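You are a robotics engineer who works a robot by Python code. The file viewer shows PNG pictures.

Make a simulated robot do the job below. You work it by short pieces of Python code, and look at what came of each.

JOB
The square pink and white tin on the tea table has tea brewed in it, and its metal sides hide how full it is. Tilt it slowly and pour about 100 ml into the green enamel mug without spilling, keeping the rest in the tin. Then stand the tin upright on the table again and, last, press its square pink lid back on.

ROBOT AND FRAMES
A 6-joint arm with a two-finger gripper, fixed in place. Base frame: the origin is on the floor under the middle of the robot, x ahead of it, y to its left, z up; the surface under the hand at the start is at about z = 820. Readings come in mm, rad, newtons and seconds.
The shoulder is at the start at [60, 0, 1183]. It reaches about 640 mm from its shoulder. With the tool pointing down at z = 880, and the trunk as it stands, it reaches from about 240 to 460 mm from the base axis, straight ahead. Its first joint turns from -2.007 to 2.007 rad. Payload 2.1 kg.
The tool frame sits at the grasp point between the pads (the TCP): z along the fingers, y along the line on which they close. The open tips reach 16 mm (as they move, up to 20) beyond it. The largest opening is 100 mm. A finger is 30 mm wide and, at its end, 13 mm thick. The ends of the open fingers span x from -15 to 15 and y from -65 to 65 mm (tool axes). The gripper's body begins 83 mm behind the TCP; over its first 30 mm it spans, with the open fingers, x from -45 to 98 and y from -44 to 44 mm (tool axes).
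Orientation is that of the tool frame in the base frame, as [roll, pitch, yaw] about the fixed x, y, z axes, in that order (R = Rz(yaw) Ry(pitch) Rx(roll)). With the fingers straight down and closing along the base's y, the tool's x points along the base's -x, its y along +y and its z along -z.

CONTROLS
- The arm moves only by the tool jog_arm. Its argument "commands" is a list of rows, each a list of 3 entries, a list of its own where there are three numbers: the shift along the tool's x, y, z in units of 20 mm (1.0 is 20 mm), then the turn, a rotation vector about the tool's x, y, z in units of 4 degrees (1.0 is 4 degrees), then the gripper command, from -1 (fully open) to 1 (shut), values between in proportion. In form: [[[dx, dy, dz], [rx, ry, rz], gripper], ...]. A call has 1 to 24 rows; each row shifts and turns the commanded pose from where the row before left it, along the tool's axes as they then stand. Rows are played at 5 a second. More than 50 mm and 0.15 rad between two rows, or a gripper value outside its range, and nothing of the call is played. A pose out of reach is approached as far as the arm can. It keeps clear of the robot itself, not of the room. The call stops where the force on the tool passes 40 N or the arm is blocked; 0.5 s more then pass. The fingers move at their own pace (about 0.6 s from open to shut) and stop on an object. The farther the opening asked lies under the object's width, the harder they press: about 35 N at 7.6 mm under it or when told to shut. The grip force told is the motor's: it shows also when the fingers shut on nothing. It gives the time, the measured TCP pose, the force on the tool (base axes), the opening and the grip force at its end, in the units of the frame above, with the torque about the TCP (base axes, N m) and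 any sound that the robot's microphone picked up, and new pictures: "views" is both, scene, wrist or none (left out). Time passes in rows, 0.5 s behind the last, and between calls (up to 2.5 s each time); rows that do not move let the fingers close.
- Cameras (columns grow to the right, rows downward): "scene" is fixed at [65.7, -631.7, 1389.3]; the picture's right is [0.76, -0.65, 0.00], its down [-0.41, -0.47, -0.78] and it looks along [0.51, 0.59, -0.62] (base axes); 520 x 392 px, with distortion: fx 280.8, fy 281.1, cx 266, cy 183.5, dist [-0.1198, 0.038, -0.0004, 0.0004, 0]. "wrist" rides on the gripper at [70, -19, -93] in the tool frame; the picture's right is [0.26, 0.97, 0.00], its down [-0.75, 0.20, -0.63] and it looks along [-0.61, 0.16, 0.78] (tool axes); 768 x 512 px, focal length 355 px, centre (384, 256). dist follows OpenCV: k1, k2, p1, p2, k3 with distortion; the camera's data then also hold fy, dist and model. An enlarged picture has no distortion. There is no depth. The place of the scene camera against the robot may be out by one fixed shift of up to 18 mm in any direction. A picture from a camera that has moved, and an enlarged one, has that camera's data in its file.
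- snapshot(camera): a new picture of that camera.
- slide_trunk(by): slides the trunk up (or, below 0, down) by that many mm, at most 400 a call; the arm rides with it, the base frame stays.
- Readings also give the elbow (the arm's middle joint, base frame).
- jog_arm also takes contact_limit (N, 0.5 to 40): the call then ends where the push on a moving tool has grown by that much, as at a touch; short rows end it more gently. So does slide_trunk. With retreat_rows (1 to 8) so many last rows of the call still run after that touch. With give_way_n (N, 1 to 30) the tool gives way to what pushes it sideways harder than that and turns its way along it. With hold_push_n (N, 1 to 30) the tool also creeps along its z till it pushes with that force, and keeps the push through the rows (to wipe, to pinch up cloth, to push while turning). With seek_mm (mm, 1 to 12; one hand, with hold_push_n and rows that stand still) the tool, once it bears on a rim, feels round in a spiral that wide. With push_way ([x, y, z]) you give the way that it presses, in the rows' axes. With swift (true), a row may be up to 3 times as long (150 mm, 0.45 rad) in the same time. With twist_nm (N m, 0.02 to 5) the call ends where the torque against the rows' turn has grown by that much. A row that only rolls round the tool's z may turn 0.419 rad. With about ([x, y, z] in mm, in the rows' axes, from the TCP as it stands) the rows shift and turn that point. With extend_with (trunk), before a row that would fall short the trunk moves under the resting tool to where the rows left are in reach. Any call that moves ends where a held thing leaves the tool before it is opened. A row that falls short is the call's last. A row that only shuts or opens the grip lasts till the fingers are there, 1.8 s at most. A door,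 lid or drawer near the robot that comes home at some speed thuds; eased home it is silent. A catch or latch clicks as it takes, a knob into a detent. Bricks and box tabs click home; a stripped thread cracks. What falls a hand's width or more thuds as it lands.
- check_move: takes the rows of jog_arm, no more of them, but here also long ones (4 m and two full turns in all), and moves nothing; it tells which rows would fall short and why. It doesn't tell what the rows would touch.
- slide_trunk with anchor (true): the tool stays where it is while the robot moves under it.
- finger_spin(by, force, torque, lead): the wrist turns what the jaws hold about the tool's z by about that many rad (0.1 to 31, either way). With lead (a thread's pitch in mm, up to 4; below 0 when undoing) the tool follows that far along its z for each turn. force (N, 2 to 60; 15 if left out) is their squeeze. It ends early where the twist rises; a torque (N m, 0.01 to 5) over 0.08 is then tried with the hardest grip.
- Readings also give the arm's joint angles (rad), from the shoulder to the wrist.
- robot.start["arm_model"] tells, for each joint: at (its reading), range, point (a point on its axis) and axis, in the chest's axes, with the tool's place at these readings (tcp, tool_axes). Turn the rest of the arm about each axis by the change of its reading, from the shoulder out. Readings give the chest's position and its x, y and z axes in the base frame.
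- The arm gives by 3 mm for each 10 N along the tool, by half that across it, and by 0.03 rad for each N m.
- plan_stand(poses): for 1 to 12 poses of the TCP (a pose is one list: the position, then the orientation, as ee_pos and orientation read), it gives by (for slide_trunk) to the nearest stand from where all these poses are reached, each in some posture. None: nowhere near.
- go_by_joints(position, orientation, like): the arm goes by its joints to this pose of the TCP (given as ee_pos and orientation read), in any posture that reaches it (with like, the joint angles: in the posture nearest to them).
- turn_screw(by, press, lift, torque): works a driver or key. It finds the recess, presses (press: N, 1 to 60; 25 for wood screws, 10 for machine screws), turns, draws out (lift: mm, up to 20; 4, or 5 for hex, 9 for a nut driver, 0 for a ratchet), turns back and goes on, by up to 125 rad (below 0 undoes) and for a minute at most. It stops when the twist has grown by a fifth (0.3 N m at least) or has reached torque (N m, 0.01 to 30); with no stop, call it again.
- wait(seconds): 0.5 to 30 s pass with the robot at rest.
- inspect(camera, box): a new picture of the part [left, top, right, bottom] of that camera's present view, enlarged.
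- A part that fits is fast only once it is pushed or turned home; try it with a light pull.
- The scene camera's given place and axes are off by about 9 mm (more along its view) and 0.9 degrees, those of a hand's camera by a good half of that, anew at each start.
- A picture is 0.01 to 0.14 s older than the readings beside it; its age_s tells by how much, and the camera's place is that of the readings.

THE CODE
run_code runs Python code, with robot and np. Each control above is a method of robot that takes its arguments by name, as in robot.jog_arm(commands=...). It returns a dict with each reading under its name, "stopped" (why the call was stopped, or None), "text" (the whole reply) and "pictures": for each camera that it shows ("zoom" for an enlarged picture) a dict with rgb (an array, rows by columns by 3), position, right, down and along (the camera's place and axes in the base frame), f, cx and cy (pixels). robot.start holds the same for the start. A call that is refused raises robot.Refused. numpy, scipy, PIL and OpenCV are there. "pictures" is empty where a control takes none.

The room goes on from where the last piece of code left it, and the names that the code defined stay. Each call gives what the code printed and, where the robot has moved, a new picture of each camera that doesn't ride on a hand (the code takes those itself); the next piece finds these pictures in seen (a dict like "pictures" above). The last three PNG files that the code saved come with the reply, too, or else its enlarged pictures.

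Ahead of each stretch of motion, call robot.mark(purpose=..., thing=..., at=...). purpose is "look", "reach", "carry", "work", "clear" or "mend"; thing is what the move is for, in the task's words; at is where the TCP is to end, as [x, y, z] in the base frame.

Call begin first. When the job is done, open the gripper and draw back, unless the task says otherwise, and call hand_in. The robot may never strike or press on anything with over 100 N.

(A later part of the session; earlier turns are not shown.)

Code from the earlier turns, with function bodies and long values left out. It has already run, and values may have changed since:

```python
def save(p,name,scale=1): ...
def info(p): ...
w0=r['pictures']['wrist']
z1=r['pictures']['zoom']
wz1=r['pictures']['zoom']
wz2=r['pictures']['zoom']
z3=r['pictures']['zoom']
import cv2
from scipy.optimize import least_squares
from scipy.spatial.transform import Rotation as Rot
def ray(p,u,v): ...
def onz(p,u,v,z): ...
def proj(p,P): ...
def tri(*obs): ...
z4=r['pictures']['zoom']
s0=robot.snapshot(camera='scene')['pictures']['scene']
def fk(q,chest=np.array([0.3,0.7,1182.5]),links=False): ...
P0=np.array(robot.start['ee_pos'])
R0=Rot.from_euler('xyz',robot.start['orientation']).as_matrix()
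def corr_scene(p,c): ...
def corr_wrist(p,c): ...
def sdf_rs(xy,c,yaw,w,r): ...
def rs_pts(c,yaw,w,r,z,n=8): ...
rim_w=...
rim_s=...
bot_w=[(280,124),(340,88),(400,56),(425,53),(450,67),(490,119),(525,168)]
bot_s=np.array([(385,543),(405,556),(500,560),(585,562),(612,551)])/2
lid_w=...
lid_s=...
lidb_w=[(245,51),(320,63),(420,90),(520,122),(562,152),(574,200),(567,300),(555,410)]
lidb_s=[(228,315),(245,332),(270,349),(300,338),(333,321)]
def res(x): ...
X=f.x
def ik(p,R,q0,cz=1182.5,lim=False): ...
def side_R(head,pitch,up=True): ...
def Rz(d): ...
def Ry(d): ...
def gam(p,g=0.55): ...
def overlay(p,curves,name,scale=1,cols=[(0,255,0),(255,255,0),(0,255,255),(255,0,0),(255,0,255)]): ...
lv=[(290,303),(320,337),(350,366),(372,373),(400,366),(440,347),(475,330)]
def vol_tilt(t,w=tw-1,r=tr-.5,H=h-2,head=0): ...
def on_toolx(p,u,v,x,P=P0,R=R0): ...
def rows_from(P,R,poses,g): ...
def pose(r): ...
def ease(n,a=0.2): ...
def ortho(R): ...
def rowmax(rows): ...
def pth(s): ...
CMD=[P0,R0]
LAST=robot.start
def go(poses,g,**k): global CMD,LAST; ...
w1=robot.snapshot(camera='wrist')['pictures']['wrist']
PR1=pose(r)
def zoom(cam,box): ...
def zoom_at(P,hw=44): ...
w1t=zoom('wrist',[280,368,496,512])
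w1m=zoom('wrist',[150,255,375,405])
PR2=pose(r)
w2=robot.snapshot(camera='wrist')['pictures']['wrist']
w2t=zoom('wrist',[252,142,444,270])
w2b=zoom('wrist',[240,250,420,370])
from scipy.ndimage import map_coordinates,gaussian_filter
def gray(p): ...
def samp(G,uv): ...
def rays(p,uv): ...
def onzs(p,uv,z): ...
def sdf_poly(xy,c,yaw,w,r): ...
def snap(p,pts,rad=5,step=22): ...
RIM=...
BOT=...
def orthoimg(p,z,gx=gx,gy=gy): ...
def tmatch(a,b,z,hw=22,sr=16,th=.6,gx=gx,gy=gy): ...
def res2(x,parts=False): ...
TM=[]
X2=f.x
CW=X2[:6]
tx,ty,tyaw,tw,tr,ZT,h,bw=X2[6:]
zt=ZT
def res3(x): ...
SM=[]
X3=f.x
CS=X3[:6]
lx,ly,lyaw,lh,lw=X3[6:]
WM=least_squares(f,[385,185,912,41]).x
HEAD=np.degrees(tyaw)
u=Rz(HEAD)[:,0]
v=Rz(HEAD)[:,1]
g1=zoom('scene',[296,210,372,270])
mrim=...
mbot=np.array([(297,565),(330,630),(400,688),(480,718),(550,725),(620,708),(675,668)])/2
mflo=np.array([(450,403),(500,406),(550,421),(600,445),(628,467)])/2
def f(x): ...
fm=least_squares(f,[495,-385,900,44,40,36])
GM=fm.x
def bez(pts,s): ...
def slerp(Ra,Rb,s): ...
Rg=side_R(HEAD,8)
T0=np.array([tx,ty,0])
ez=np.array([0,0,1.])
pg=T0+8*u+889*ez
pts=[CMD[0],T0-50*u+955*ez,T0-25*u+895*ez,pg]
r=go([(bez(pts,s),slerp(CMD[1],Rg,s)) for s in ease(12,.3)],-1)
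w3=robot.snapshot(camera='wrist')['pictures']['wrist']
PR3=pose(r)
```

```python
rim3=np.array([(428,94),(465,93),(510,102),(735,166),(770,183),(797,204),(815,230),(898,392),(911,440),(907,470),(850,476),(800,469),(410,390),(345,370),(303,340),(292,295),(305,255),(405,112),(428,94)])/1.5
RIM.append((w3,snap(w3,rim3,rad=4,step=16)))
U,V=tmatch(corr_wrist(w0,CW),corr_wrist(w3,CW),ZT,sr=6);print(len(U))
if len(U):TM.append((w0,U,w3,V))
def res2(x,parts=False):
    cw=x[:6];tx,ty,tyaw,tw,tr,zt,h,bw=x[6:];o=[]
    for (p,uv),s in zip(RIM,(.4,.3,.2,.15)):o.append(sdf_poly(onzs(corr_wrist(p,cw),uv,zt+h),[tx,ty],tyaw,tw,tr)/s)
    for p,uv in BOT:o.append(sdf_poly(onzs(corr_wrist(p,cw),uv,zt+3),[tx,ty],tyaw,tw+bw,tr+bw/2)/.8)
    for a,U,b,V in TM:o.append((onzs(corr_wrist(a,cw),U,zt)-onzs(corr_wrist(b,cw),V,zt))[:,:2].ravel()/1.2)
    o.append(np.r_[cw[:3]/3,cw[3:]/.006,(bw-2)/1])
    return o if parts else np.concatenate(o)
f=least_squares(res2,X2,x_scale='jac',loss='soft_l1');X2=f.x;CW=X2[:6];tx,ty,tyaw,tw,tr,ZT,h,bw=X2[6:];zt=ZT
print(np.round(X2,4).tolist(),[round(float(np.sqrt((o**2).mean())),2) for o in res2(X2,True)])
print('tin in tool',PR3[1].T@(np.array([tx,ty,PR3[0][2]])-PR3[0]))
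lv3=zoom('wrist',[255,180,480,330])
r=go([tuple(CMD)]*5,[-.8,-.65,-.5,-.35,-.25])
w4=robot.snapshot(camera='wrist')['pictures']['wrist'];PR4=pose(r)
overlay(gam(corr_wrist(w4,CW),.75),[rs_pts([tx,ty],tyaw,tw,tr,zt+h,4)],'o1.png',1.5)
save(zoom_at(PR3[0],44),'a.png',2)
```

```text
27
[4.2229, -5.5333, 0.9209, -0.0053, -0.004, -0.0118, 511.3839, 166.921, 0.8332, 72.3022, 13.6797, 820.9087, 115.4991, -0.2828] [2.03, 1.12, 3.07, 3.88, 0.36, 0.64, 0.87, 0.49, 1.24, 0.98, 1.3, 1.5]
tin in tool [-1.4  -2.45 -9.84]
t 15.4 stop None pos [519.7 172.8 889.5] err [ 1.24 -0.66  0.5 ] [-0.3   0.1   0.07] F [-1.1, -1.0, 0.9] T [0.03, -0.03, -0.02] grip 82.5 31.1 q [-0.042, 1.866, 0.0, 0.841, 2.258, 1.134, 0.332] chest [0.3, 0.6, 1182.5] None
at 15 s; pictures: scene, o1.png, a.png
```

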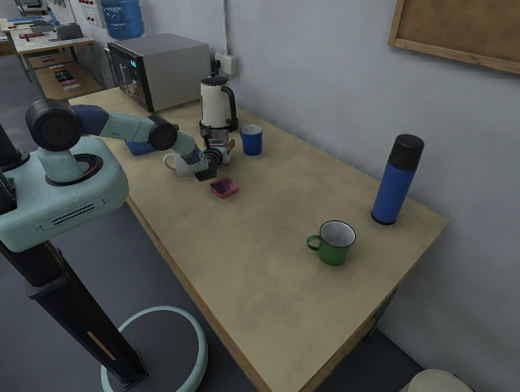

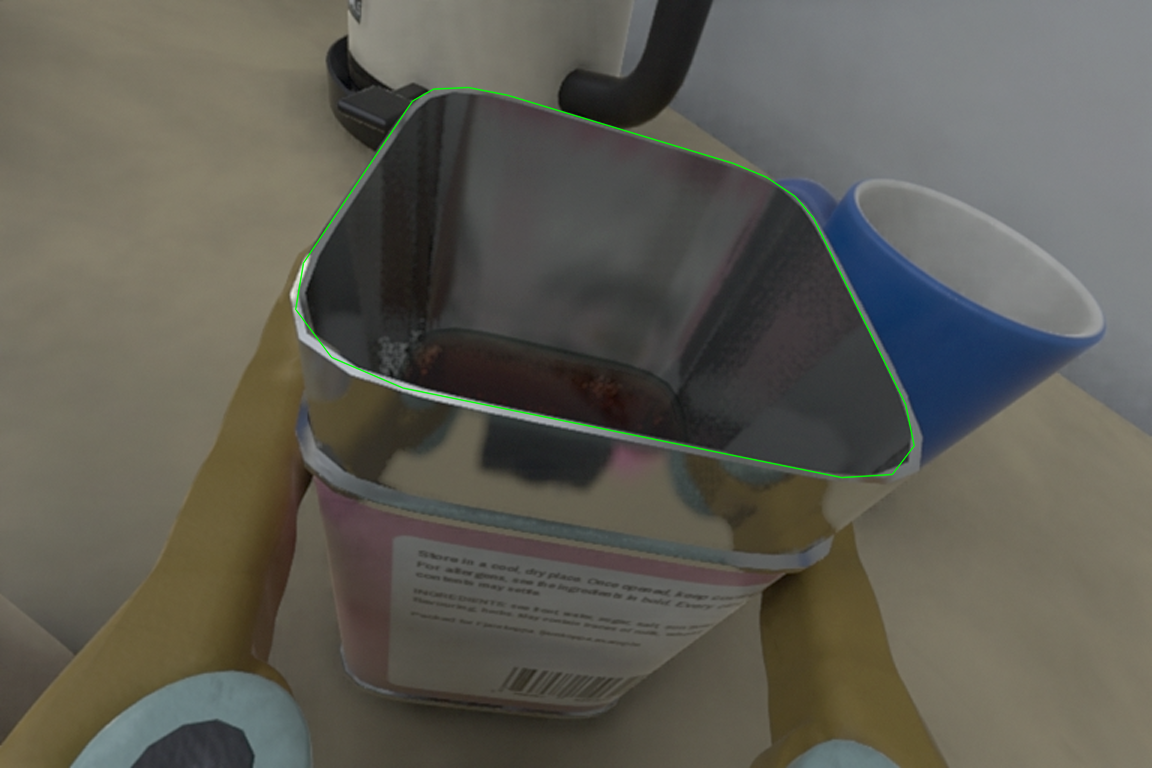

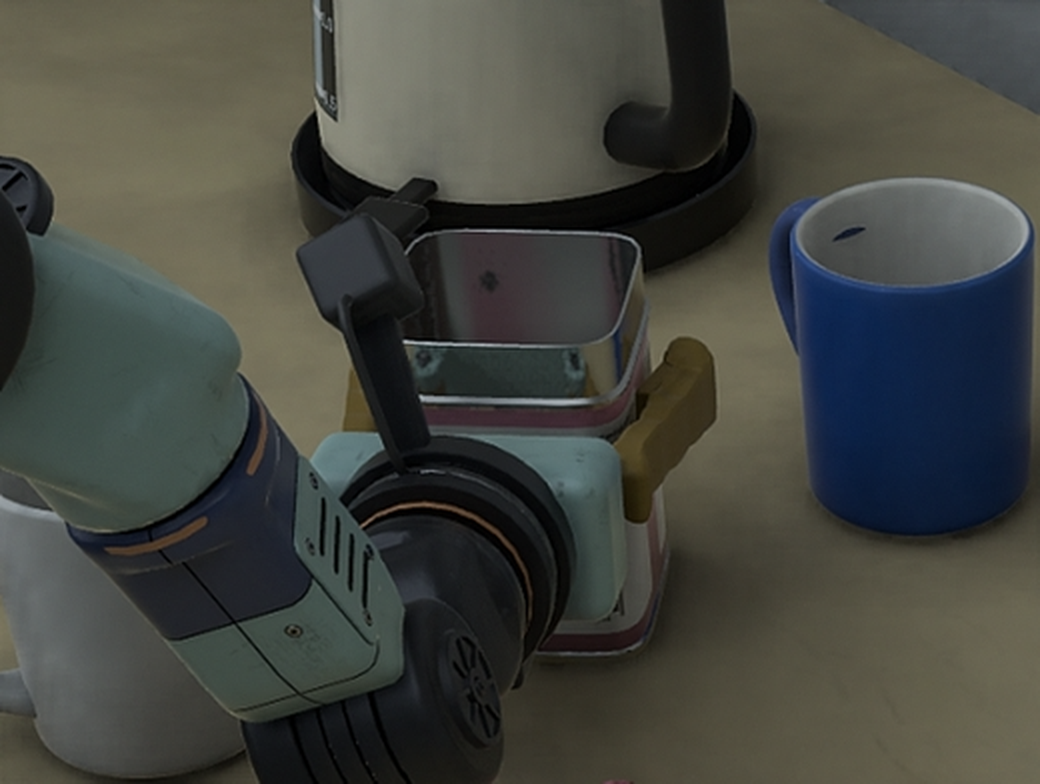

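```python
bot3=np.array([(345,672),(372,692),(420,700),(560,713),(600,710)])/1.5
def vid(p): return int(np.argmin([np.linalg.norm(np.array(p['position'])-w['position']) for w in (w0,w1,w2,w3)]))
def cam(p,x):
    q=corr_wrist(p,x[:6]);i=vid(p);q=corr_scene(q,x[16+6*i:22+6*i]);q['f']=q['f']*(1+x[14]);return q
def res4(x,sp,sr,sf,sa,parts=False):
    cw=x[:6];tx,ty,tyaw,tw,tr,zt,h,bw=x[6:14];o=[]
    uu=np.array([np.cos(tyaw),np.sin(tyaw),0])
    def st(P): return P+np.outer((P-[tx,ty,0])@uu,uu)*x[15]
    for (p,uv),s in zip(RIM,(.3,.2,.15,.15)):o.append(sdf_poly(st(onzs(cam(p,x),uv,zt+h)),[tx,ty],tyaw,tw,tr)/s)
    for p,uv in BOT+[(w3,snap(w3,bot3,3,16))]:o.append(sdf_poly(st(onzs(cam(p,x),uv,zt+3)),[tx,ty],tyaw,tw+bw,tr+bw/2)/.5)
    for a,U,b,V in TM:o.append((onzs(cam(a,x),U,zt)-onzs(cam(b,x),V,zt))[:,:2].ravel()/.8)
    o.append(np.r_[cw[:3]/3,cw[3:]/.006,(bw-2)/1,x[14]/sf,x[15]/sa,x[16:]/np.tile([sp]*3+[sr]*3,4)])
    return o if parts else np.concatenate(o)
b3=snap(w3,bot3,3,16);_snap=snap
snap=lambda *a:b3
for args in((1e-3,1e-6,.02,1e-6),(1e-3,1e-6,1e-6,.03),(1,.003,1e-6,1e-6),(1,.003,.02,.03)):
    f=least_squares(res4,np.r_[X2,np.zeros(26)],args=args,x_scale='jac',loss='soft_l1',max_nfev=40)
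    print(args,round(f.cost),np.round(f.x[:16],4).tolist(),[round(float(np.sqrt((o**2).mean())),2) for o in res4(f.x,*args,True)]);print(f.x[16:].reshape(4,6)*[1,1,1,57,57,57])
    if args[2:]==(1e-6,1e-6): X4=f.x
snap=_snap
```

```text
(0.001, 1e-06, 0.02, 1e-06) 530 [4.3623, -5.5847, -1.5006, -0.0045, -0.0051, -0.0116, 510.0278, 166.0336, 0.8333, 71.9295, 13.6594, 823.2325, 114.8705, -0.0308, 0.0058, -0.0] [3.93, 1.77, 3.87, 3.98, 0.55, 0.71, 1.66, 3.03, 0.67, 1.76, 1.05, 1.69, 0.68]
[[ 0.  0.  0.  0.  0.  0.]
 [ 0.  0. -0. -0.  0.  0.]
 [-0. -0. -0. -0.  0. -0.]
 [ 0.  0.  0.  0. -0.  0.]]
(0.001, 1e-06, 1e-06, 0.03) 530 [4.2268, -5.0698, 0.9812, -0.0039, -0.0041, -0.0113, 511.3438, 166.8402, 0.8333, 72.1724, 13.7862, 821.3651, 114.853, 0.0831, 0.0, -0.0072] [2.59, 1.61, 4.57, 4.23, 0.53, 0.6, 1.58, 3.13, 0.66, 1.62, 1.2, 1.81, 0.63]
[[ 0. -0.  0.  0.  0.  0.]
 [ 0.  0. -0. -0.  0.  0.]
 [-0. -0. -0. -0.  0. -0.]
 [ 0.  0.  0.  0. -0.  0.]]
(1, 0.003, 1e-06, 1e-06) 190 [2.4545, -2.2012, 1.8213, 0.0005, -0.0031, -0.0044, 509.1943, 165.6601, 0.8243, 71.8129, 13.8117, 822.19, 112.3476, 2.1809, 0.0, -0.0] [0.85, 0.91, 1.0, 4.24, 0.31, 0.49, 0.84, 0.91, 0.6, 0.98, 0.76, 0.65, 0.63]
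[[ 0.57  0.1  -0.72 -0.07  0.37  0.03]
 [ 0.01  0.64 -0.48  0.04  0.06  0.05]
 [-0.64 -0.93  0.35 -0.08  0.14 -0.04]
 [ 0.04  0.04  0.96 -0.15  0.03  0.01]]
(1, 0.003, 0.02, 0.03) 190 [2.2861, -2.3688, 1.65, 0.001, -0.0022, -0.0038, 509.0419, 165.8026, 0.8234, 71.6383, 13.7721, 822.8649, 112.1089, 1.8075, 0.0014, -0.002] [0.84, 0.92, 1.0, 4.23, 0.31, 0.54, 0.87, 0.87, 0.6, 0.97, 0.76, 0.66, 0.56]
[[ 0.49  0.07 -0.68 -0.04  0.29 -0.  ]
 [ 0.07  0.67 -0.56  0.04 -0.    0.03]
 [-0.69 -0.9   0.32 -0.05  0.13 -0.02]
 [ 0.06  0.04  1.11 -0.12  0.02  0.02]]
at 15 s; pictures: none, as the robot has not moved
```

```python
a4=zoom('wrist',[170,45,500,265]);b4=zoom('wrist',[320,105,650,325]);l4=zoom('wrist',[270,190,480,330])
save(gam(a4,.75),'a.png');save(gam(b4,.75),'b.png');save(gam(l4,.6),'c.png')
print(np.round(res4(X4,1,.003,1e-6,1e-6,True)[3],1))
```

```text
[ 7.2  8.4  1.  -4.5 -4.3 -2.2  0.9  3.1 13.5 12.8 20.7 -2.2 -0.9 -0.3 -0.2 -0.1  0.   0.1 -0.6 -2.5  0.6  0.4 -1.2 -1.6 -1.5 -0.7  0.1  0.6  0.7
  0.2  0.2  0.5  0.6  0.4  0.6  0.7  0.5  0.5  0.3  0.1 -0.6 -1.  -1.7  0.5 -0.8  2.3  1.4  0.9 -2.  -0.9 -0.8 -0.7 -1.1 -0.7 -0.5 -2.8]
at 15 s; pictures: a.png, b.png, c.png
```

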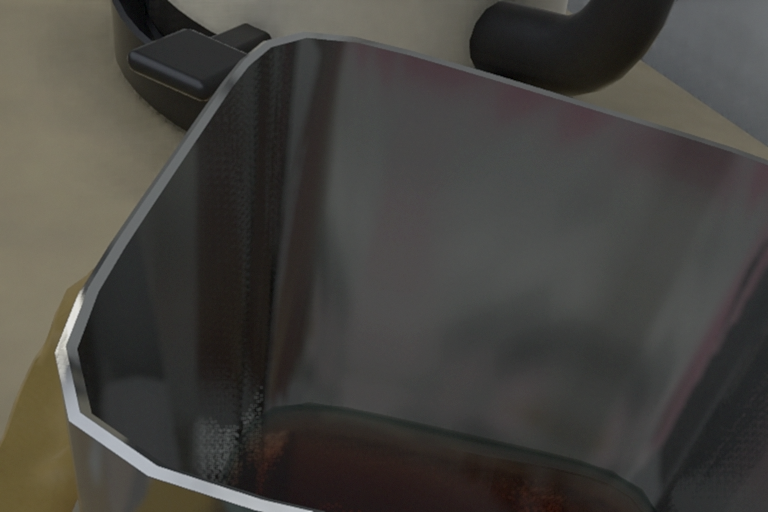

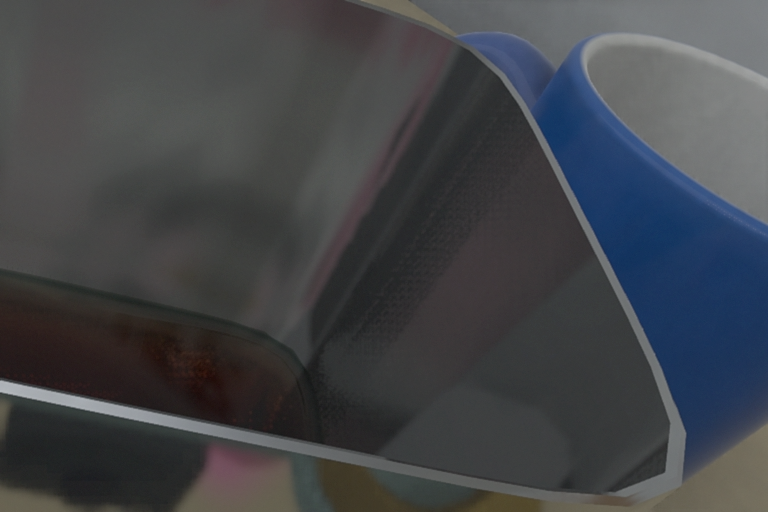

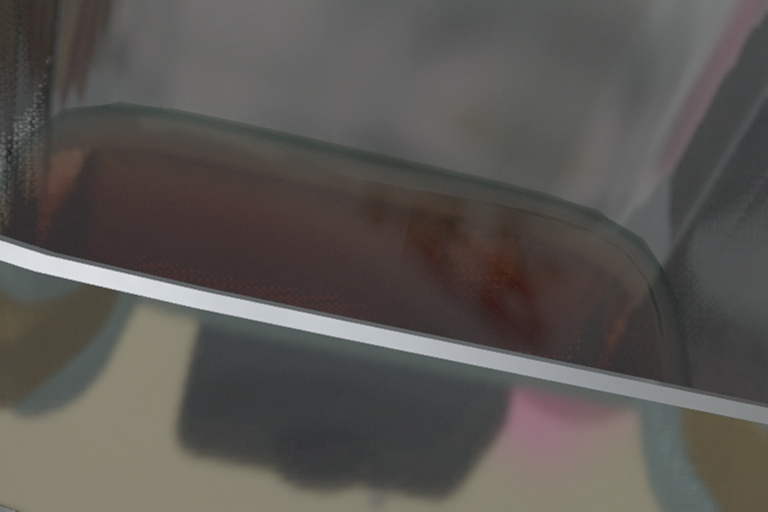

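```python
ra=[(268,44),(305,37),(358,40),(480,74),(620,116),(760,161),(240,66),(200,126),(150,199),(90,293),(66,350),(79,416),(158,473),(260,503)]
rb=[(400,16),(460,42),(502,74),(528,114),(590,233),(650,354),(677,424),(674,478),(630,497),(540,493),(400,467),(200,427),(20,390)]
def to_full(z,uv,w): uv=np.array(uv,float);return (uv-[z['cx'],z['cy']])/z['f']*w['f']+[w['cx'],w['cy']]
RIM[3]=(w4,np.r_[to_full(a4,ra,w4),to_full(b4,rb,w4)])
snap=lambda *a:b3
args=(.6,.002,1e-6,1e-6)
def r5(x): return np.r_[res4(x,*args),(PR4[1].T@(np.r_[x[6:8],PR4[0][2]]-PR4[0]))[1]/.2]
f=least_squares(r5,X4,x_scale='jac',loss='soft_l1',max_nfev=60);X4=f.x
print(round(f.cost),np.round(f.x[:16],4).tolist(),[round(float(np.sqrt((o**2).mean())),2) for o in res4(f.x,*args,True)]);print(f.x[16:].reshape(4,6)*[1,1,1,57,57,57])
snap=_snap
CW=X4[:6];tx,ty,tyaw,tw,tr,ZT,h,bw=X4[6:14];zt=ZT
lv4=[(120,102),(200,113),(300,136),(420,164),(540,193),(600,212),(645,242)]
for p,uv in((wz1,lv),(w1t,[(432,135),(465,235),(498,335),(504,370),(498,405)]),(w2t,[(232,310),(300,322),(400,344),(480,364),(520,384)]),(l4,lv4)):
    fl=least_squares(lambda z:sdf_poly(onzs(cam(p,X4),uv,z[0]),[tx,ty],tyaw,tw-.8,tr-.4),[870]);print('level under rim',zt+h-fl.x,fl.fun)
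# tin frame: origin rim centre, x toward the right far corner
Rt0=Rz(np.degrees(tyaw)-45);O0=np.array([tx,ty,zt+h])-X4[34:37]
T_R=Rt0.T@PR4[1];T_p=Rt0.T@(PR4[0]-O0);print('tcp in tin',T_p)
LIP=(tw/2-tr)*np.sqrt(2)+tr*np.cos(np.radians(15));print('lip',LIP)
def tool_for(lip,d,t):
    Rt=Rz(d)@Ry(t);return lip+Rt@(T_p-[LIP,0,0]),Rt@T_R
def tin_of(P,R):
    Rt=R@T_R.T;return P-Rt@T_p,Rt
SM=[]
for b in (w0,w2):
    U,V=tmatch(corr_scene(s0,CS),corr_wrist(b,CW),ZT,hw=32,sr=7,th=.55);SM.append((s0,U,corr_scene(b,X4[16+6*vid(b):22+6*vid(b)]),V))
_wz2=wz2;wz2=corr_scene(wz2,X4[16:22])
f=least_squares(res3,X3,x_scale='jac',loss='soft_l1');X3=f.x;print(np.round(X3,4).tolist(),f.cost);CS=X3[:6];lx,ly,lyaw,lh,lw=X3[6:];wz2=_wz2
def fmug(x):
    G=corr_scene(g1,CS);d=lambda uv,z:np.linalg.norm(onzs(G,uv,z)[:,:2]-x[:2],axis=1)
    return np.r_[d(mrim,x[2])-x[3],d(mbot,ZT+2)-x[4],d(mflo,ZT+3)-x[5]]
GM=least_squares(fmug,GM).x;print('green',GM)
```

```text
126 [3.4638, -1.7013, 3.5309, 0.0004, -0.0002, -0.0028, 513.1944, 166.0017, 0.8217, 72.5203, 13.7741, 819.4902, 113.0434, 1.679, -0.0, -0.0] [0.87, 0.96, 1.01, 1.61, 0.37, 0.36, 0.85, 0.72, 0.59, 0.94, 0.77, 0.63, 0.9]
[[-0.01 -0.71 -0.1  -0.18  0.13 -0.17]
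 [ 0.36 -0.55 -0.35 -0.03 -0.06 -0.01]
 [ 0.1  -0.89  0.22 -0.03  0.05 -0.06]
 [ 1.68  0.81  0.2  -0.06 -0.12 -0.01]]
level under rim [58.13] [-0.2  -0.07 -0.01  0.1  -0.26  0.1   0.28]
level under rim [58.24] [ 0.18 -0.18 -0.22 -0.01  0.38]
level under rim [57.63] [ 0.19  0.19  0.44 -0.02 -0.96]
level under rim [57.25] [ 0.06  0.05  0.03 -0.06 -0.32  0.01  0.23]
tcp in tin [  8.45   7.31 -42.83]
lip 45.104810724937366
[-0.9499, 15.6691, 18.4095, 0.003, -0.0094, 0.0007, 429.4276, 13.5708, -0.0064, 16.9588, 76.3865] 36.34483936195147
green [ 494.91 -385.87  897.44   42.96   41.15   38.24]
at 15 s; pictures: none, as the robot has not moved
```

```python
MUG=np.r_[GM[:2],GM[2]+2];D=-80;dv=Rz(D)[:,0]
def mugpts(M):
    a=np.linspace(0,2*np.pi,90);P=[np.c_[M[0]+45*np.cos(a),M[1]+45*np.sin(a),np.full(90,z)] for z in(M[2],M[2]-20,M[2]-40)]
    hd=Rz(141)
    for rr,dz in((50,-6),(60,-4),(70,-8),(78,-20),(78,-35)):
        for s in(-8,8):P.append([M+hd@[rr,s,dz]])
    return np.vstack(P)
def clear(P,R,M):
    O,Rt=tin_of(P,R);Q=(mugpts(M)-O)@Rt;a=sdf_rs(Q,[0,0],np.pi/4,tw+3,tr+1.5);b=np.abs(Q[:,2]+h/2)-h/2
    dt=np.where((a>0)&(b>0),np.hypot(a,b),np.maximum(a,b)).min()
    Q=(mugpts(M)-P)@R;box=lambda c,hs:np.linalg.norm(np.maximum(np.abs(Q-c)-hs,0),axis=1).min()
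    zb=(rs_pts([0,0],np.pi/4,tw+3,tr,-h)@Rt.T+O)[:,2].min()-ZT
    return round(dt,1),round(min(box([0,0,-32],[15,57,51]),box([25,0,-130],[75,48,50])),1),round(zb,1)
def lip_at(t,rad=18): return MUG-rad*dv+ez*((45-rad)*np.tan(np.radians(90-t))+9)
Pc,Rc=CMD;Oc,Rtc=tin_of(Pc,Rc);d0=np.degrees(np.arctan2(Rtc[1,0],Rtc[0,0]))
Pe,Re=tool_for(MUG-50*dv+62*ez,D,25)
ctrl=[Pc,Pc+[0,0,75],Pc+[5,-70,85],Pe+[25,170,25],Pe]
ss=np.linspace(0,1,400);BP=np.array([bez(ctrl,s) for s in ss]);LL=np.r_[0,np.cumsum(np.linalg.norm(np.diff(BP,axis=0),axis=1))];print(LL[-1])
sm=lambda x:(lambda y:y*y*(3-2*y))(np.clip(x,0,1))
carry=[]
for s in ease(24,.3):
    p=bez(ctrl,np.interp(s*LL[-1],LL,ss));k=np.clip((s-.06)/.94,0,1)
    carry.append((p,slerp(Rc,Rz(d0+(D-d0)*k)@Ry(25*sm((s-.5)/.55)/sm(.5/.55))@T_R,min(1,s*8))))
near=[tool_for((MUG-50*dv+62*ez)*(1-s)+lip_at(47)*s,D,25+22*s) for s in ease(14,.3)]
q=np.array(LAST['joint angles'])
for p,R in carry+near+[tool_for(lip_at(t),D,t) for t in(50,54,58,62,66)]:
    q,e=ik(p,R,q);print(p,q,round(e,3),clear(p,R,MUG))
print(rowmax(rows_from(Pc,Rc,carry,0)),robot.check_move(commands=rows_from(Pc,Rc,carry[1::2]+near[1::2]+[tool_for(lip_at(t),D,t) for t in(54,60,66)],-.25))['text'])
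```

```text
498.4286577804155
[518.47 173.3  894.81] [-0.04  1.82  0.    0.91  2.27  1.16  0.31] 0.0 (np.float64(454.8), np.float64(335.2), np.float64(4.8))
[518.53 172.16 904.24] [-0.04  1.76  0.    1.    2.27  1.17  0.29] 0.0 (np.float64(453.8), np.float64(334.0), np.float64(14.3))
[518.69 168.32 916.82] [-0.02  1.69  0.    1.1   2.27  1.19  0.27] 0.0 (np.float64(450.0), np.float64(330.4), np.float64(26.9))
[518.9  158.94 930.72] [-0.01  1.6   0.    1.24  2.3   1.22  0.22] 0.0 (np.float64(440.8), np.float64(325.3), np.float64(40.9))
[518.96 142.4  942.77] [0.   1.52 0.   1.39 2.38 1.26 0.16] 0.0 (np.float64(424.7), np.float64(318.6), np.float64(53.1))
[518.66 119.81 951.41] [0.04 1.46 0.   1.51 2.43 1.29 0.11] 0.0 (np.float64(402.8), np.float64(307.2), np.float64(61.7))
[517.96  93.89 956.84] [0.08 1.42 0.   1.6  2.48 1.33 0.07] 0.0 (np.float64(377.9), np.float64(294.6), np.float64(67.1))
[516.96  67.57 959.88] [0.13 1.4  0.   1.66 2.52 1.36 0.04] 0.0 (np.float64(352.9), np.float64(283.0), np.float64(70.2))
[515.7   41.14 961.45] [0.17 1.39 0.   1.71 2.56 1.39 0.02] 0.0 (np.float64(327.9), np.float64(272.4), np.float64(71.7))
[514.23  14.68 962.01] [0.22 1.38 0.   1.75 2.6  1.41 0.01] 0.0 (np.float64(303.1), np.float64(262.5), np.float64(72.3))
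[512.56 -11.78 961.84] [ 0.26  1.38  0.    1.77  2.64  1.43 -0.  ] 0.0 (np.float64(278.5), np.float64(249.9), np.float64(72.1))
[510.71 -38.22 961.12] [ 0.3   1.38  0.    1.78  2.68  1.44 -0.01] 0.0 (np.float64(254.1), np.float64(234.3), np.float64(71.4))
[508.69 -64.63 959.95] [ 0.34  1.37  0.    1.79  2.72  1.44 -0.  ] 0.0 (np.float64(230.2), np.float64(216.4), np.float64(69.8))
[506.5  -91.   958.41] [0.38 1.36 0.   1.79 2.76 1.41 0.02] 0.0 (np.float64(207.6), np.float64(196.9), np.float64(67.1))
[ 504.14 -117.35  956.55] [0.42 1.34 0.   1.8  2.8  1.36 0.07] 0.0 (np.float64(186.1), np.float64(171.2), np.float64(63.6))
[ 501.6  -143.65  954.4 ] [0.46 1.32 0.   1.79 2.83 1.29 0.12] 0.0 (np.float64(164.1), np.float64(144.3), np.float64(59.7))
[ 498.89 -169.91  951.98] [0.5  1.29 0.   1.77 2.85 1.2  0.18] 0.0 (np.float64(138.7), np.float64(118.4), np.float64(55.6))
[ 496.   -196.13  949.29] [0.53 1.28 0.   1.73 2.87 1.11 0.24] 0.0 (np.float64(113.1), np.float64(93.0), np.float64(51.6))
[ 493.18 -220.04  946.61] [0.57 1.27 0.   1.69 2.89 1.02 0.3 ] 0.0 (np.float64(89.8), np.float64(70.3), np.float64(48.0))
[ 490.64 -240.28  944.16] [0.6  1.27 0.   1.64 2.9  0.95 0.34] 0.0 (np.float64(70.2), np.float64(52.0), np.float64(45.0))
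[ 488.45 -256.87  942.02] [0.62 1.28 0.   1.6  2.92 0.89 0.37] 0.0 (np.float64(54.5), np.float64(37.9), np.float64(42.6))
[ 486.67 -269.81  940.26] [0.63 1.29 0.   1.56 2.94 0.85 0.39] 0.0 (np.float64(42.5), np.float64(27.9), np.float64(40.7))
[ 485.35 -279.12  938.94] [0.64 1.29 0.   1.52 2.95 0.82 0.4 ] 0.0 (np.float64(34.0), np.float64(21.2), np.float64(39.3))
[ 484.51 -284.82  938.11] [0.65 1.3  0.   1.51 2.96 0.8  0.4 ] 0.0 (np.float64(28.8), np.float64(17.1), np.float64(38.4))
[ 484.61 -285.38  937.91] [0.65 1.3  0.   1.5  2.95 0.79 0.42] 0.0 (np.float64(28.3), np.float64(16.8), np.float64(38.2))
[ 484.8  -286.44  937.55] [0.66 1.3  0.   1.49 2.93 0.77 0.44] 0.0 (np.float64(27.3), np.float64(15.7), np.float64(37.7))
[ 485.08 -288.03  937.02] [0.67 1.29 0.   1.48 2.9  0.74 0.48] 0.0 (np.float64(25.9), np.float64(14.1), np.float64(37.2))
[ 485.46 -290.18  936.35] [0.68 1.29 0.   1.46 2.85 0.69 0.54] 0.0 (np.float64(23.9), np.float64(11.9), np.float64(36.5))
[ 485.86 -292.43  935.68] [0.69 1.29 0.   1.43 2.8  0.65 0.6 ] 0.0 (np.float64(21.8), np.float64(9.7), np.float64(35.9))
[ 486.26 -294.75  935.04] [0.7  1.29 0.   1.4  2.74 0.61 0.68] 0.0 (np.float64(19.6), np.float64(7.4), np.float64(35.4))
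[ 486.68 -297.12  934.42] [0.71 1.29 0.   1.37 2.67 0.57 0.76] 0.0 (np.float64(17.4), np.float64(5.2), np.float64(35.1))
[ 487.12 -299.57  933.81] [0.73 1.29 0.   1.34 2.59 0.53 0.86] 0.0 (np.float64(15.1), np.float64(3.0), np.float64(34.9))
[ 487.56 -302.08  933.22] [0.74 1.3  0.   1.3  2.49 0.5  0.97] 0.0 (np.float64(12.8), np.float64(0.7), np.float64(34.8))
[ 488.01 -304.66  932.64] [0.75 1.3  0.   1.26 2.38 0.47 1.1 ] 0.0 (np.float64(10.5), np.float64(0.0), np.float64(34.8))
[ 488.47 -307.26  932.07] [0.76 1.32 0.   1.21 2.25 0.44 1.24] 0.0 (np.float64(8.2), np.float64(0.0), np.float64(34.9))
[ 488.83 -309.27  931.65] [0.77 1.33 0.   1.17 2.15 0.42 1.36] 0.0 (np.float64(6.4), np.float64(0.0), np.float64(35.0))
[ 489.07 -310.66  931.36] [0.78 1.33 0.   1.15 2.07 0.42 1.44] 0.0 (np.float64(5.3), np.float64(0.0), np.float64(35.1))
[ 489.2  -311.41  931.21] [0.78 1.34 0.   1.13 2.02 0.41 1.49] 0.0 (np.float64(4.6), np.float64(0.0), np.float64(35.2))
[ 489.19 -311.36  931.64] [0.79 1.35 0.   1.08 1.83 0.41 1.72] 0.0 (np.float64(4.9), np.float64(0.0), np.float64(37.0))
[ 489.22 -311.54  932.53] [0.81 1.37 0.   1.   1.57 0.44 2.02] 0.0 (np.float64(5.3), np.float64(0.0), np.float64(40.1))
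[ 489.3  -311.98  933.69] [0.82 1.4  0.   0.9  1.34 0.49 2.3 ] 0.0 (np.float64(5.7), np.float64(0.0), np.float64(43.8))
[ 489.43 -312.69  935.05] [0.84 1.44 0.   0.76 1.14 0.57 2.55] 0.0 (np.float64(6.0), np.float64(0.0), np.float64(48.0))
[ 489.6  -313.66  936.52] [0.85 1.54 0.   0.54 0.96 0.7  2.8 ] 0.0 (np.float64(6.3), np.float64(0.0), np.float64(52.7))
(np.float64(26.512139155630614), np.float64(0.10342831037777986)) would fall short: row 10, 11, 12, 13 (row 10: joint 4 at its end (1 is at the shoulder); short by 20.0 mm and 0.087 rad; another posture of the arm reaches the last pose; with extend_with the robot looks for a place from which the rows are in reach)
at 15 s; pictures: scene
```

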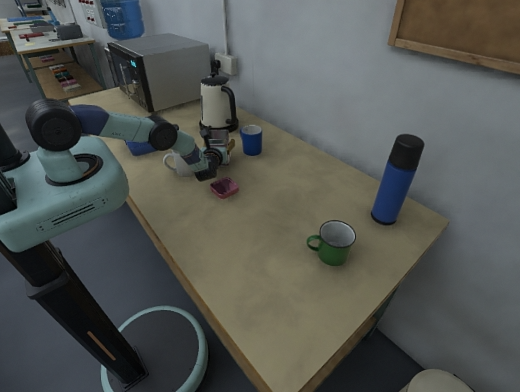

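```python
G=corr_scene(g1,CS)
def onplane(p,uv,c,n):
    o,d=ray(p,*uv);return o+d*((c-o)@n)/(d@n)
# handle direction from where it meets the wall
def oncyl(p,uv,c,r,far=False):
    o,d=ray(p,*uv);a=d[:2]@d[:2];b=2*d[:2]@(o[:2]-c[:2]);cc=(o[:2]-c[:2])@(o[:2]-c[:2])-r*r
    return o+d*(-b+(1 if far else -1)*np.sqrt(max(0,b*b-4*a*cc)))/(2*a)
for uv in((320,532),(306,474),(349,388),(328,327)):
    p=oncyl(G,np.array(uv)/2,MUG,41.2)-MUG;print(p,np.degrees(np.arctan2(p[1],p[0])))
```

```text
[-37.11  17.89 -57.93] 154.25800285546825
[-30.31  27.9  -54.97] 137.37376740259188
[-37.27  17.56 -14.26] 154.7785889551032
[-26.31  31.7  -17.32] 129.68880171701818
at 15 s; pictures: none, as the robot has not moved
```

```python
HP=np.array([onplane(G,np.array(uv)/2,MUG,Rz(146)[:,1]) for uv in[(330,350),(280,335),(225,338),(180,365),(160,410),(175,460),(240,512)]])-MUG
print(HP@Rz(146))
def mugpts(M):
    a=np.linspace(0,2*np.pi,120);P=[np.c_[M[0]+rr*np.cos(a),M[1]+rr*np.sin(a),np.full(120,M[2]+z)] for rr,z in((43,0),(45,-1.5),(41.5,-20),(41.5,-40))]
    return np.vstack(P+[M+HP+s*Rz(146)[:,1] for s in(-7,7)])
FP=np.array([[x,sg*np.interp(z,[-83,-25,16],[44,53,57]),z] for x in np.linspace(-15,15,9) for z in np.linspace(-83,19,40) for sg in(-1,1)])
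from scipy.spatial.distance import cdist
def clear(P,R,M):
    O,Rt=tin_of(P,R);MP=mugpts(M);Q=(MP-O)@Rt;a=sdf_rs(Q,[0,0],np.pi/4,tw+3,tr+1.5);b=np.abs(Q[:,2]+h/2)-h/2
    dt=np.where((a>0)&(b>0),np.hypot(a,b),np.maximum(a,b)).min();Dm=cdist(FP@R.T+P,MP)
    zb=(rs_pts([0,0],np.pi/4,tw+3,tr,-h)@Rt.T+O)[:,2].min()-ZT
    return np.array([dt,Dm[:,:480].min(),Dm[:,480:].min(),zb]).round(1)
def lip_at(t,rad=18,extra=11): return MUG-rad*dv+ez*((45-rad)*np.tan(np.radians(90-t))+extra)
for D in(-70,-78,-86):
    dv=Rz(D)[:,0];q=np.array([.7,1.2,0,1.2,2,.3,1.5])
    for t in(47,54,60,64,66):
        p,R=tool_for(lip_at(t),D,t);q,e=ik(p,R,q);print(D,t,q,round(e,3),clear(p,R,MUG))
```

```text
[[ 43.21   0.   -10.3 ]
 [ 53.67  -0.    -4.68]
 [ 64.41  -0.    -4.16]
 [ 72.46  -0.   -10.82]
 [ 75.11  -0.   -23.52]
 [ 70.61  -0.   -39.01]
 [ 55.6    0.   -57.04]]
-70 47 [0.88 1.38 0.   1.02 1.61 0.57 1.73] 0.0 [ 7.2  0.9  1.9 37.2]
-70 54 [0.89 1.44 0.   0.83 1.27 0.64 2.16] 0.0 [ 8.1  1.3  1.4 42.1]
-70 60 [0.9  1.56 0.   0.51 1.   0.79 2.54] 0.0 [ 8.6  1.   2.  47.8]
-70 64 [0.91 1.66 0.   0.28 0.89 0.9  2.74] 0.025 [ 8.8  1.4  2.6 52.3]
-70 66 [0.91 1.65 0.   0.28 0.88 0.92 2.77] 0.042 [ 8.9  1.3  2.8 54.7]
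-78 47 [0.8  1.34 0.   1.12 1.93 0.44 1.55] 0.0 [ 7.2  0.9  6.8 37.2]
-78 54 [0.82 1.37 0.   0.99 1.51 0.47 2.05] 0.0 [ 8.1  1.   7.6 42.1]
-78 60 [0.84 1.43 0.   0.81 1.19 0.57 2.44] 0.0 [ 8.6  1.   8.2 47.8]
-78 64 [0.86 1.5  0.   0.62 1.01 0.68 2.68] 0.0 [ 8.8  1.3  8.3 52.3]
-78 66 [0.86 1.58 0.   0.44 0.91 0.76 2.83] 0.0 [ 8.9  1.3  8.3 54.7]
-86 47 [0.72 1.32 0.   1.15 2.32 0.33 1.32] 0.0 [ 7.2  0.5 12.5 37.2]
-86 54 [0.75 1.34 0.   1.05 1.77 0.33 1.93] 0.0 [ 8.1  1.  12.9 42.1]
-86 60 [0.78 1.38 0.   0.92 1.35 0.4  2.41] 0.0 [ 8.6  1.4 13.  47.8]
-86 64 [0.8  1.42 0.   0.8  1.14 0.49 2.67] 0.0 [ 8.8  1.3 13.1 52.3]
-86 66 [0.81 1.45 0.   0.72 1.05 0.54 2.79] 0.0 [ 8.9  1.1 13.4 54.7]
at 15 s; pictures: none, as the robot has not moved
```

```python
FP=np.array([[x,sg*np.interp(z,[-83,-25,12,18],[44,52,55.5,55]),z] for x in np.linspace(-15,15,16) for z in np.linspace(-83,18,40) for sg in(-1,1)]+[[x,y,18] for x in np.linspace(-15,15,16) for y in(43,46,49,52)])
D=-80;dv=Rz(D)[:,0]
def need(t,rad,c=5):
    for z in np.arange(70,10,-1.):
        if clear(*tool_for(MUG-rad*dv+z*ez,D,t),MUG)[:3].min()<c: return z+1
for rad in(18,22,26):print(rad,[need(t,rad) for t in(47,52,56,60,64)])
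def lip_at(t): return MUG-21*dv+ez*np.interp(t,[47,52,56,60,64],[46,41.5,38.5,35.5,33])
def mk_carry(Pc,Rc):
    Pe,Re=tool_for(MUG-55*dv+75*ez,-66,28)
    ctrl=[Pc,Pc+[0,0,75],Pc+[5,-70,85],Pe+[40,170,18],Pe]
    BP=np.array([bez(ctrl,s) for s in ss]);LL=np.r_[0,np.cumsum(np.linalg.norm(np.diff(BP,axis=0),axis=1))];out=[]
    for s in ease(24,.3):
        p=bez(ctrl,np.interp(s*LL[-1],LL,ss));k=np.clip((s-.06)/.94,0,1)
        out.append((p,slerp(Rc,Rz(d0+(-66-d0)*k)@Ry(28*sm((s-.45)/.7)/sm(.55/.7))@T_R,min(1,s*8))))
    return out
carry=mk_carry(Pc,Rc)
near=[tool_for((MUG-55*dv+75*ez)*(1-s)+lip_at(47)*s,-66+(D+66)*s,28+19*s) for s in ease(14,.3)]
q=np.array(LAST['joint angles'])
for p,R in carry[1::2]+near[1::2]+[tool_for(lip_at(t),D,t) for t in(50,54,58,62,65)]:
    q,e=ik(p,R,q);print(p,q,round(e,3),clear(p,R,MUG))
print(rowmax(rows_from(Pc,Rc,carry,0)),robot.check_move(commands=rows_from(Pc,Rc,carry[1::2]+near[1::2]+[tool_for(lip_at(t),D,t) for t in(54,60,63,65)],-.25))['text'])
```

```text
18 [np.float64(47.0), np.float64(43.0), np.float64(40.0), np.float64(37.0), np.float64(34.0)]
22 [np.float64(44.0), np.float64(40.0), np.float64(38.0), np.float64(35.0), np.float64(33.0)]
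26 [np.float64(41.0), np.float64(38.0), np.float64(36.0), np.float64(33.0), np.float64(30.0)]
[518.53 172.18 904.18] [-0.04  1.76  0.    1.    2.27  1.17  0.29] 0.0 [458.7 421.2 423.1  14.2]
[518.9  159.21 930.69] [-0.01  1.6   0.    1.23  2.29  1.22  0.23] 0.0 [445.9 410.1 412.9  40.9]
[518.62 120.75 952.27] [0.06 1.46 0.   1.48 2.38 1.28 0.13] 0.0 [408.6 378.4 380.5  62.6]
[516.62  69.02 962.34] [0.16 1.4  0.   1.63 2.43 1.34 0.07] 0.0 [358.9 335.5 336.2  72.6]
[513.26  16.46 966.21] [0.27 1.37 0.   1.71 2.46 1.38 0.04] 0.0 [309.  293.6 292.3  76.5]
[508.74 -36.14 967.18] [0.38 1.35 0.   1.75 2.48 1.39 0.03] 0.0 [260.3 252.6 250.2  77.2]
[503.11 -88.65 966.41] [0.48 1.32 0.   1.78 2.5  1.34 0.08] 0.0 [214.5 205.2 209.1  74.1]
[ 496.31 -140.98  964.4 ] [0.58 1.27 0.   1.77 2.51 1.22 0.19] 0.0 [169.6 153.1 163.   68.9]
[ 488.22 -193.08  961.36] [0.68 1.22 0.   1.72 2.49 1.06 0.35] 0.0 [120.2 102.2 114.   63.2]
[ 480.19 -236.83  958.01] [0.75 1.21 0.   1.64 2.44 0.92 0.51] 0.0 [79.8 62.7 71.4 58.6]
[ 474.08 -266.    955.34] [0.8  1.22 0.   1.56 2.4  0.83 0.63] 0.0 [54.3 39.9 44.  55.5]
[ 470.7  -280.8   953.83] [0.82 1.23 0.   1.52 2.38 0.78 0.69] 0.0 [42.2 30.3 31.1 54. ]
[ 471.81 -282.49  953.02] [0.81 1.23 0.   1.5  2.38 0.76 0.72] 0.0 [40.6 28.8 29.6 53.1]
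[ 474.39 -286.37  951.24] [0.8  1.22 0.   1.47 2.37 0.7  0.8 ] 0.0 [37.  25.5 26.7 51.5]
[ 477.54 -291.1   949.25] [0.79 1.23 0.   1.42 2.34 0.62 0.92] 0.0 [32.5 21.2 23.6 49.9]
[ 480.85 -296.11  947.3 ] [0.78 1.24 0.   1.37 2.29 0.55 1.05] 0.0 [27.7 16.8 21.2 48.7]
[ 484.27 -301.4   945.39] [0.78 1.25 0.   1.3  2.21 0.49 1.21] 0.0 [22.7 12.1 18.8 47.7]
[ 487.3  -306.22  943.76] [0.78 1.27 0.   1.23 2.1  0.44 1.39] 0.0 [18.4  8.  16.5 47.2]
[ 488.68 -308.46  943.03] [0.78 1.28 0.   1.2  2.04 0.41 1.48] 0.0 [16.4  6.1 15.5 47. ]
[ 488.67 -308.41  943.28] [0.79 1.29 0.   1.15 1.85 0.41 1.7 ] 0.0 [16.9  6.1 15.9 48.7]
[ 488.7  -308.58  943.91] [0.8  1.31 0.   1.07 1.6  0.43 1.99] 0.0 [17.5  5.9 16.3 51.5]
[ 488.78 -309.02  944.82] [0.82 1.33 0.   0.97 1.37 0.48 2.27] 0.0 [17.8  5.6 16.6 54.9]
[ 488.91 -309.73  945.94] [0.83 1.38 0.   0.85 1.17 0.56 2.51] 0.0 [17.9  5.3 16.9 58.9]
[ 489.03 -310.44  947.55] [0.84 1.42 0.   0.73 1.05 0.64 2.68] 0.0 [18.6  5.6 17.4 62.9]
(np.float64(26.407478925329553), np.float64(0.09208714619922716)) every row is in reach
at 15 s; pictures: scene
```

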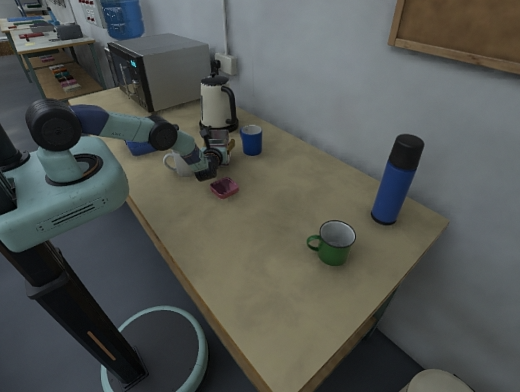

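```python
GR=-.25
robot.mark(purpose='carry',thing='square pink and white tin',at=carry[-1][0].tolist())
r=go(carry,GR);PR5=pose(r)
w5=robot.snapshot(camera='wrist')['pictures']['wrist']
def circ(c,r,z): a=np.linspace(0,2*np.pi,72);return np.c_[c[0]+r*np.cos(a),c[1]+r*np.sin(a),np.full(72,z)]
def tinrim(PR,z=0):
    O,Rt=tin_of(*PR);return rs_pts([0,0],np.pi/4,tw,tr,z,4)@Rt.T+O
overlay(gam(corr_wrist(w5,CW),.75),[tinrim(PR5),circ(MUG,43,MUG[2]-2)],'o1.png',1.5)
s5=zoom_at(MUG+[0,45,10],55)
overlay(gam(corr_scene(s5,CS),.75),[tinrim(PR5),circ(MUG,43,MUG[2]-2)],'o2.png',2)
```

```text
t 21.2 stop None pos [ 471.9 -279.8  954. ] err [1.2  1.   0.17] [ 0.13  0.18 -0.38] F [0.1, 0.9, -4.8] T [-0.09, -0.08, 0.01] grip 82.5 31.0 q [0.813, 1.222, 0.0, 1.524, 2.388, 0.782, 0.688] chest [0.4, -1.4, 1183.5] None
at 21 s; pictures: scene, o1.png, o2.png
```

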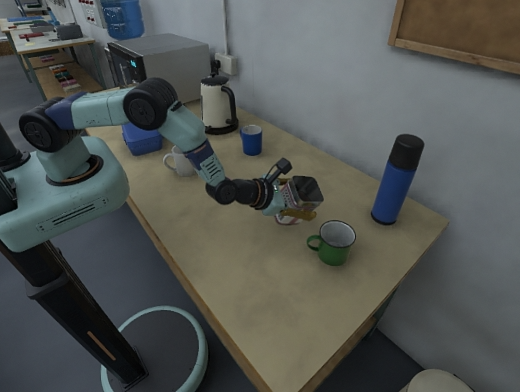

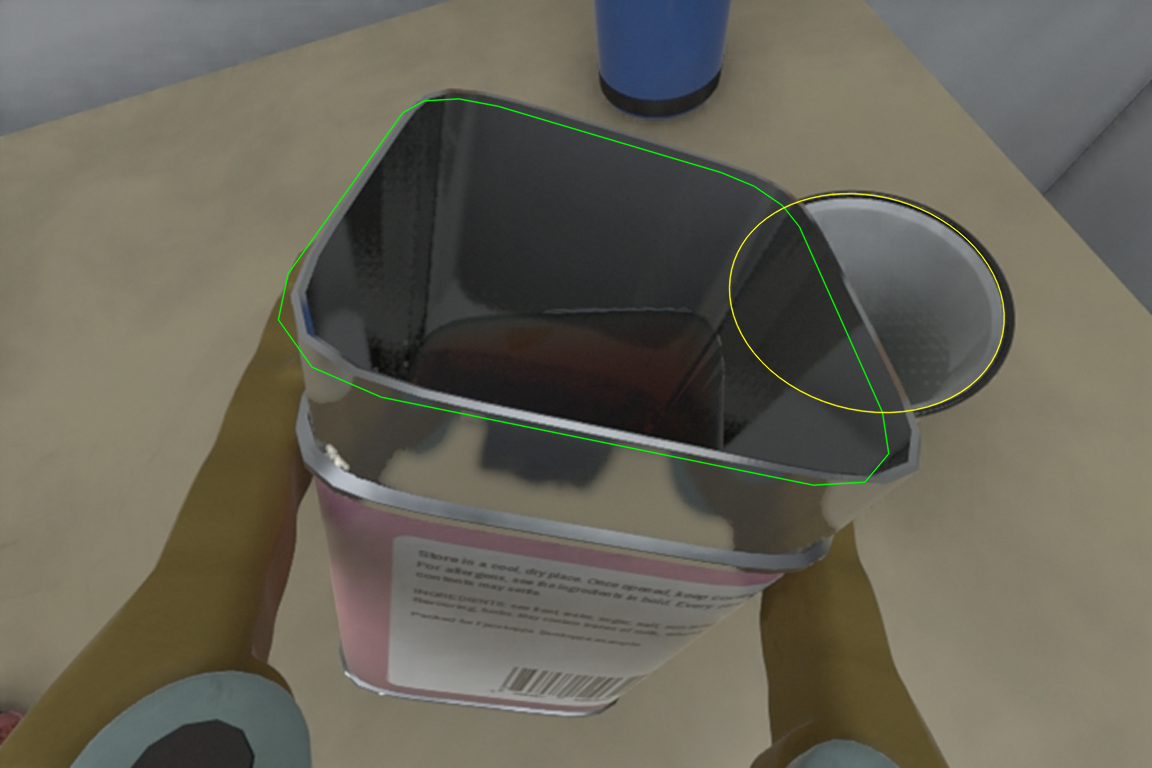

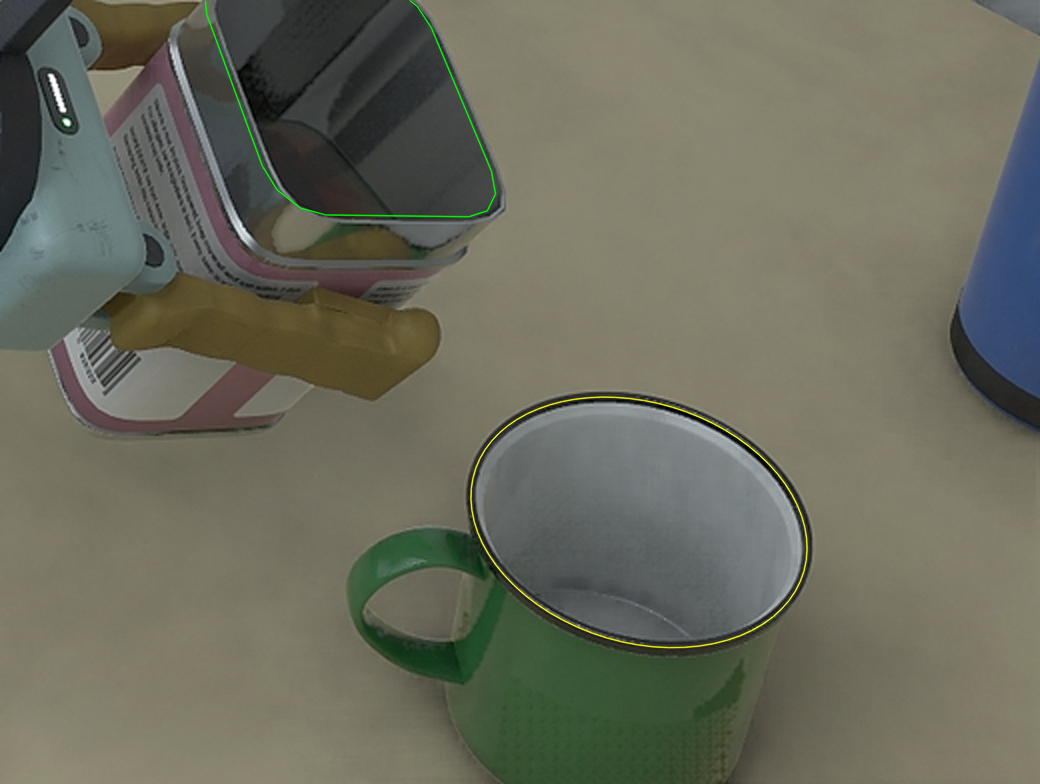

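```python
rs=robot.snapshot(camera='wrist');print(rs['text']);w5b=rs['pictures']['wrist'];print(w5b['position'],w5['position'])
def B_(p): return np.c_[p['right'],p['down'],p['along']]
for w,PR in((w0,(P0,R0)),(w1,PR1),(w2,PR2),(w3,PR3),(w4,PR4),(w5,PR5)):
    print(PR[1].T@(w['position']-PR[0]),np.degrees(Rot.from_matrix(PR[1].T@B_(w)).as_rotvec()))
for a in(w0,wz1,wz2,w1,w1t,w2,w2t,w2b,w3,w4,a4,b4,l4):print(a['position'],end=' ')
```

```text
taken
[ 420.2 -277.4 1062. ] [ 420.2 -277.4 1062. ]
[ 68.76 -18.   -91.54] [-33.23 -25.56  71.95]
[ 70.55 -18.84 -91.68] [-33.24 -25.52  71.89]
[ 70.29 -18.82 -92.46] [-33.15 -25.5   71.9 ]
[ 69.16 -20.28 -93.32] [-33.22 -25.44  72.02]
[ 68.96 -20.25 -93.62] [-33.14 -25.34  72.04]
[ 71.45 -17.83 -94.45] [-33.1  -25.63  71.91]
[ 238.4  136.2 1267.9] [ 238.4  136.2 1267.9] [ 238.4  136.2 1267.9] [ 359.4   74.  1142.2] [ 359.4   74.  1142.2] [ 391.2   54.1 1057. ] [ 391.2   54.1 1057. ] [ 391.2   54.1 1057. ] [449.  125.5 971.3] [448.8 125.6 971.2] [448.8 125.6 971.2] [448.8 125.6 971.2] [448.8 125.6 971.2]
at 21 s; pictures: none, as the robot has not moved
```

```python
CAMT=np.array([70,-19,-93.])
# tin in the tool frame, via the camera
c4=cam(w4,X4);c4n=corr_wrist(w4,CW);Mx=B_(c4n)@B_(c4).T
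O_cam=c4n['position']+Mx@(np.array([tx,ty,zt+h])-c4['position']);P_cam=w4['position']-PR4[1]@CAMT
T_pc=Rt0.T@(P_cam-O_cam);print(T_p,T_pc);T_p=(T_p+T_pc)/2
def tin_of_cam(w,R):
    Rt=R@T_R.T;return w['position']-R@CAMT-Rt@T_pc,Rt
MUG=MUG+[-.4,-.5,0]
lip0=tin_of(*CMD)[0]+tin_of(*CMD)[1]@[LIP,0,0]
near=[tool_for(lip0*(1-s)+lip_at(47)*s,-66+(D+66)*s,28+19*s) for s in ease(14,.3)]
robot.mark(purpose='work',thing='pour tea from the tin into the green enamel mug',at=tool_for(lip_at(61),D,61)[0].tolist())
r=go(near,GR)
def look(r,name='o'):
    PR=pose(r);w=robot.snapshot(camera='wrist')['pictures']['wrist'];O,Rt=tin_of(*PR)
    print('tilt',np.degrees(np.arccos(Rt[2,2])),'lip',O+Rt@[LIP,0,0]-MUG)
    Oc,_=tin_of_cam(w,PR[1])
    overlay(gam(corr_wrist(w,CW),.7),[rs_pts([0,0],np.pi/4,tw,tr,0,4)@Rt.T+Oc,circ(MUG,43,MUG[2]-2)],name+'1.png',1.5)
    s=zoom_at(MUG+[0,25,0],48);save(gam(s,.75),name+'2.png',2)
    return PR,w,s
PR6,w6,s6=look(r)
```

```text
[  8.45   7.31 -42.83] [  7.13   7.57 -43.69]
t 24.3 stop None pos [ 488.1 -308.2  944. ] err [-0.18 -0.02  0.78] [ 0.01 -0.04 -0.47] F [1.1, -0.8, -4.2] T [-0.11, -0.1, 0.03] grip 82.5 31.0 q [0.77, 1.274, 0.0, 1.213, 2.08, 0.417, 1.445] chest [0.5, -1.4, 1183.5] None
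tilt 47.00594394764159 lip [-4.3  20.64 46.76]
at 25 s; pictures: scene, o1.png, o2.png
```

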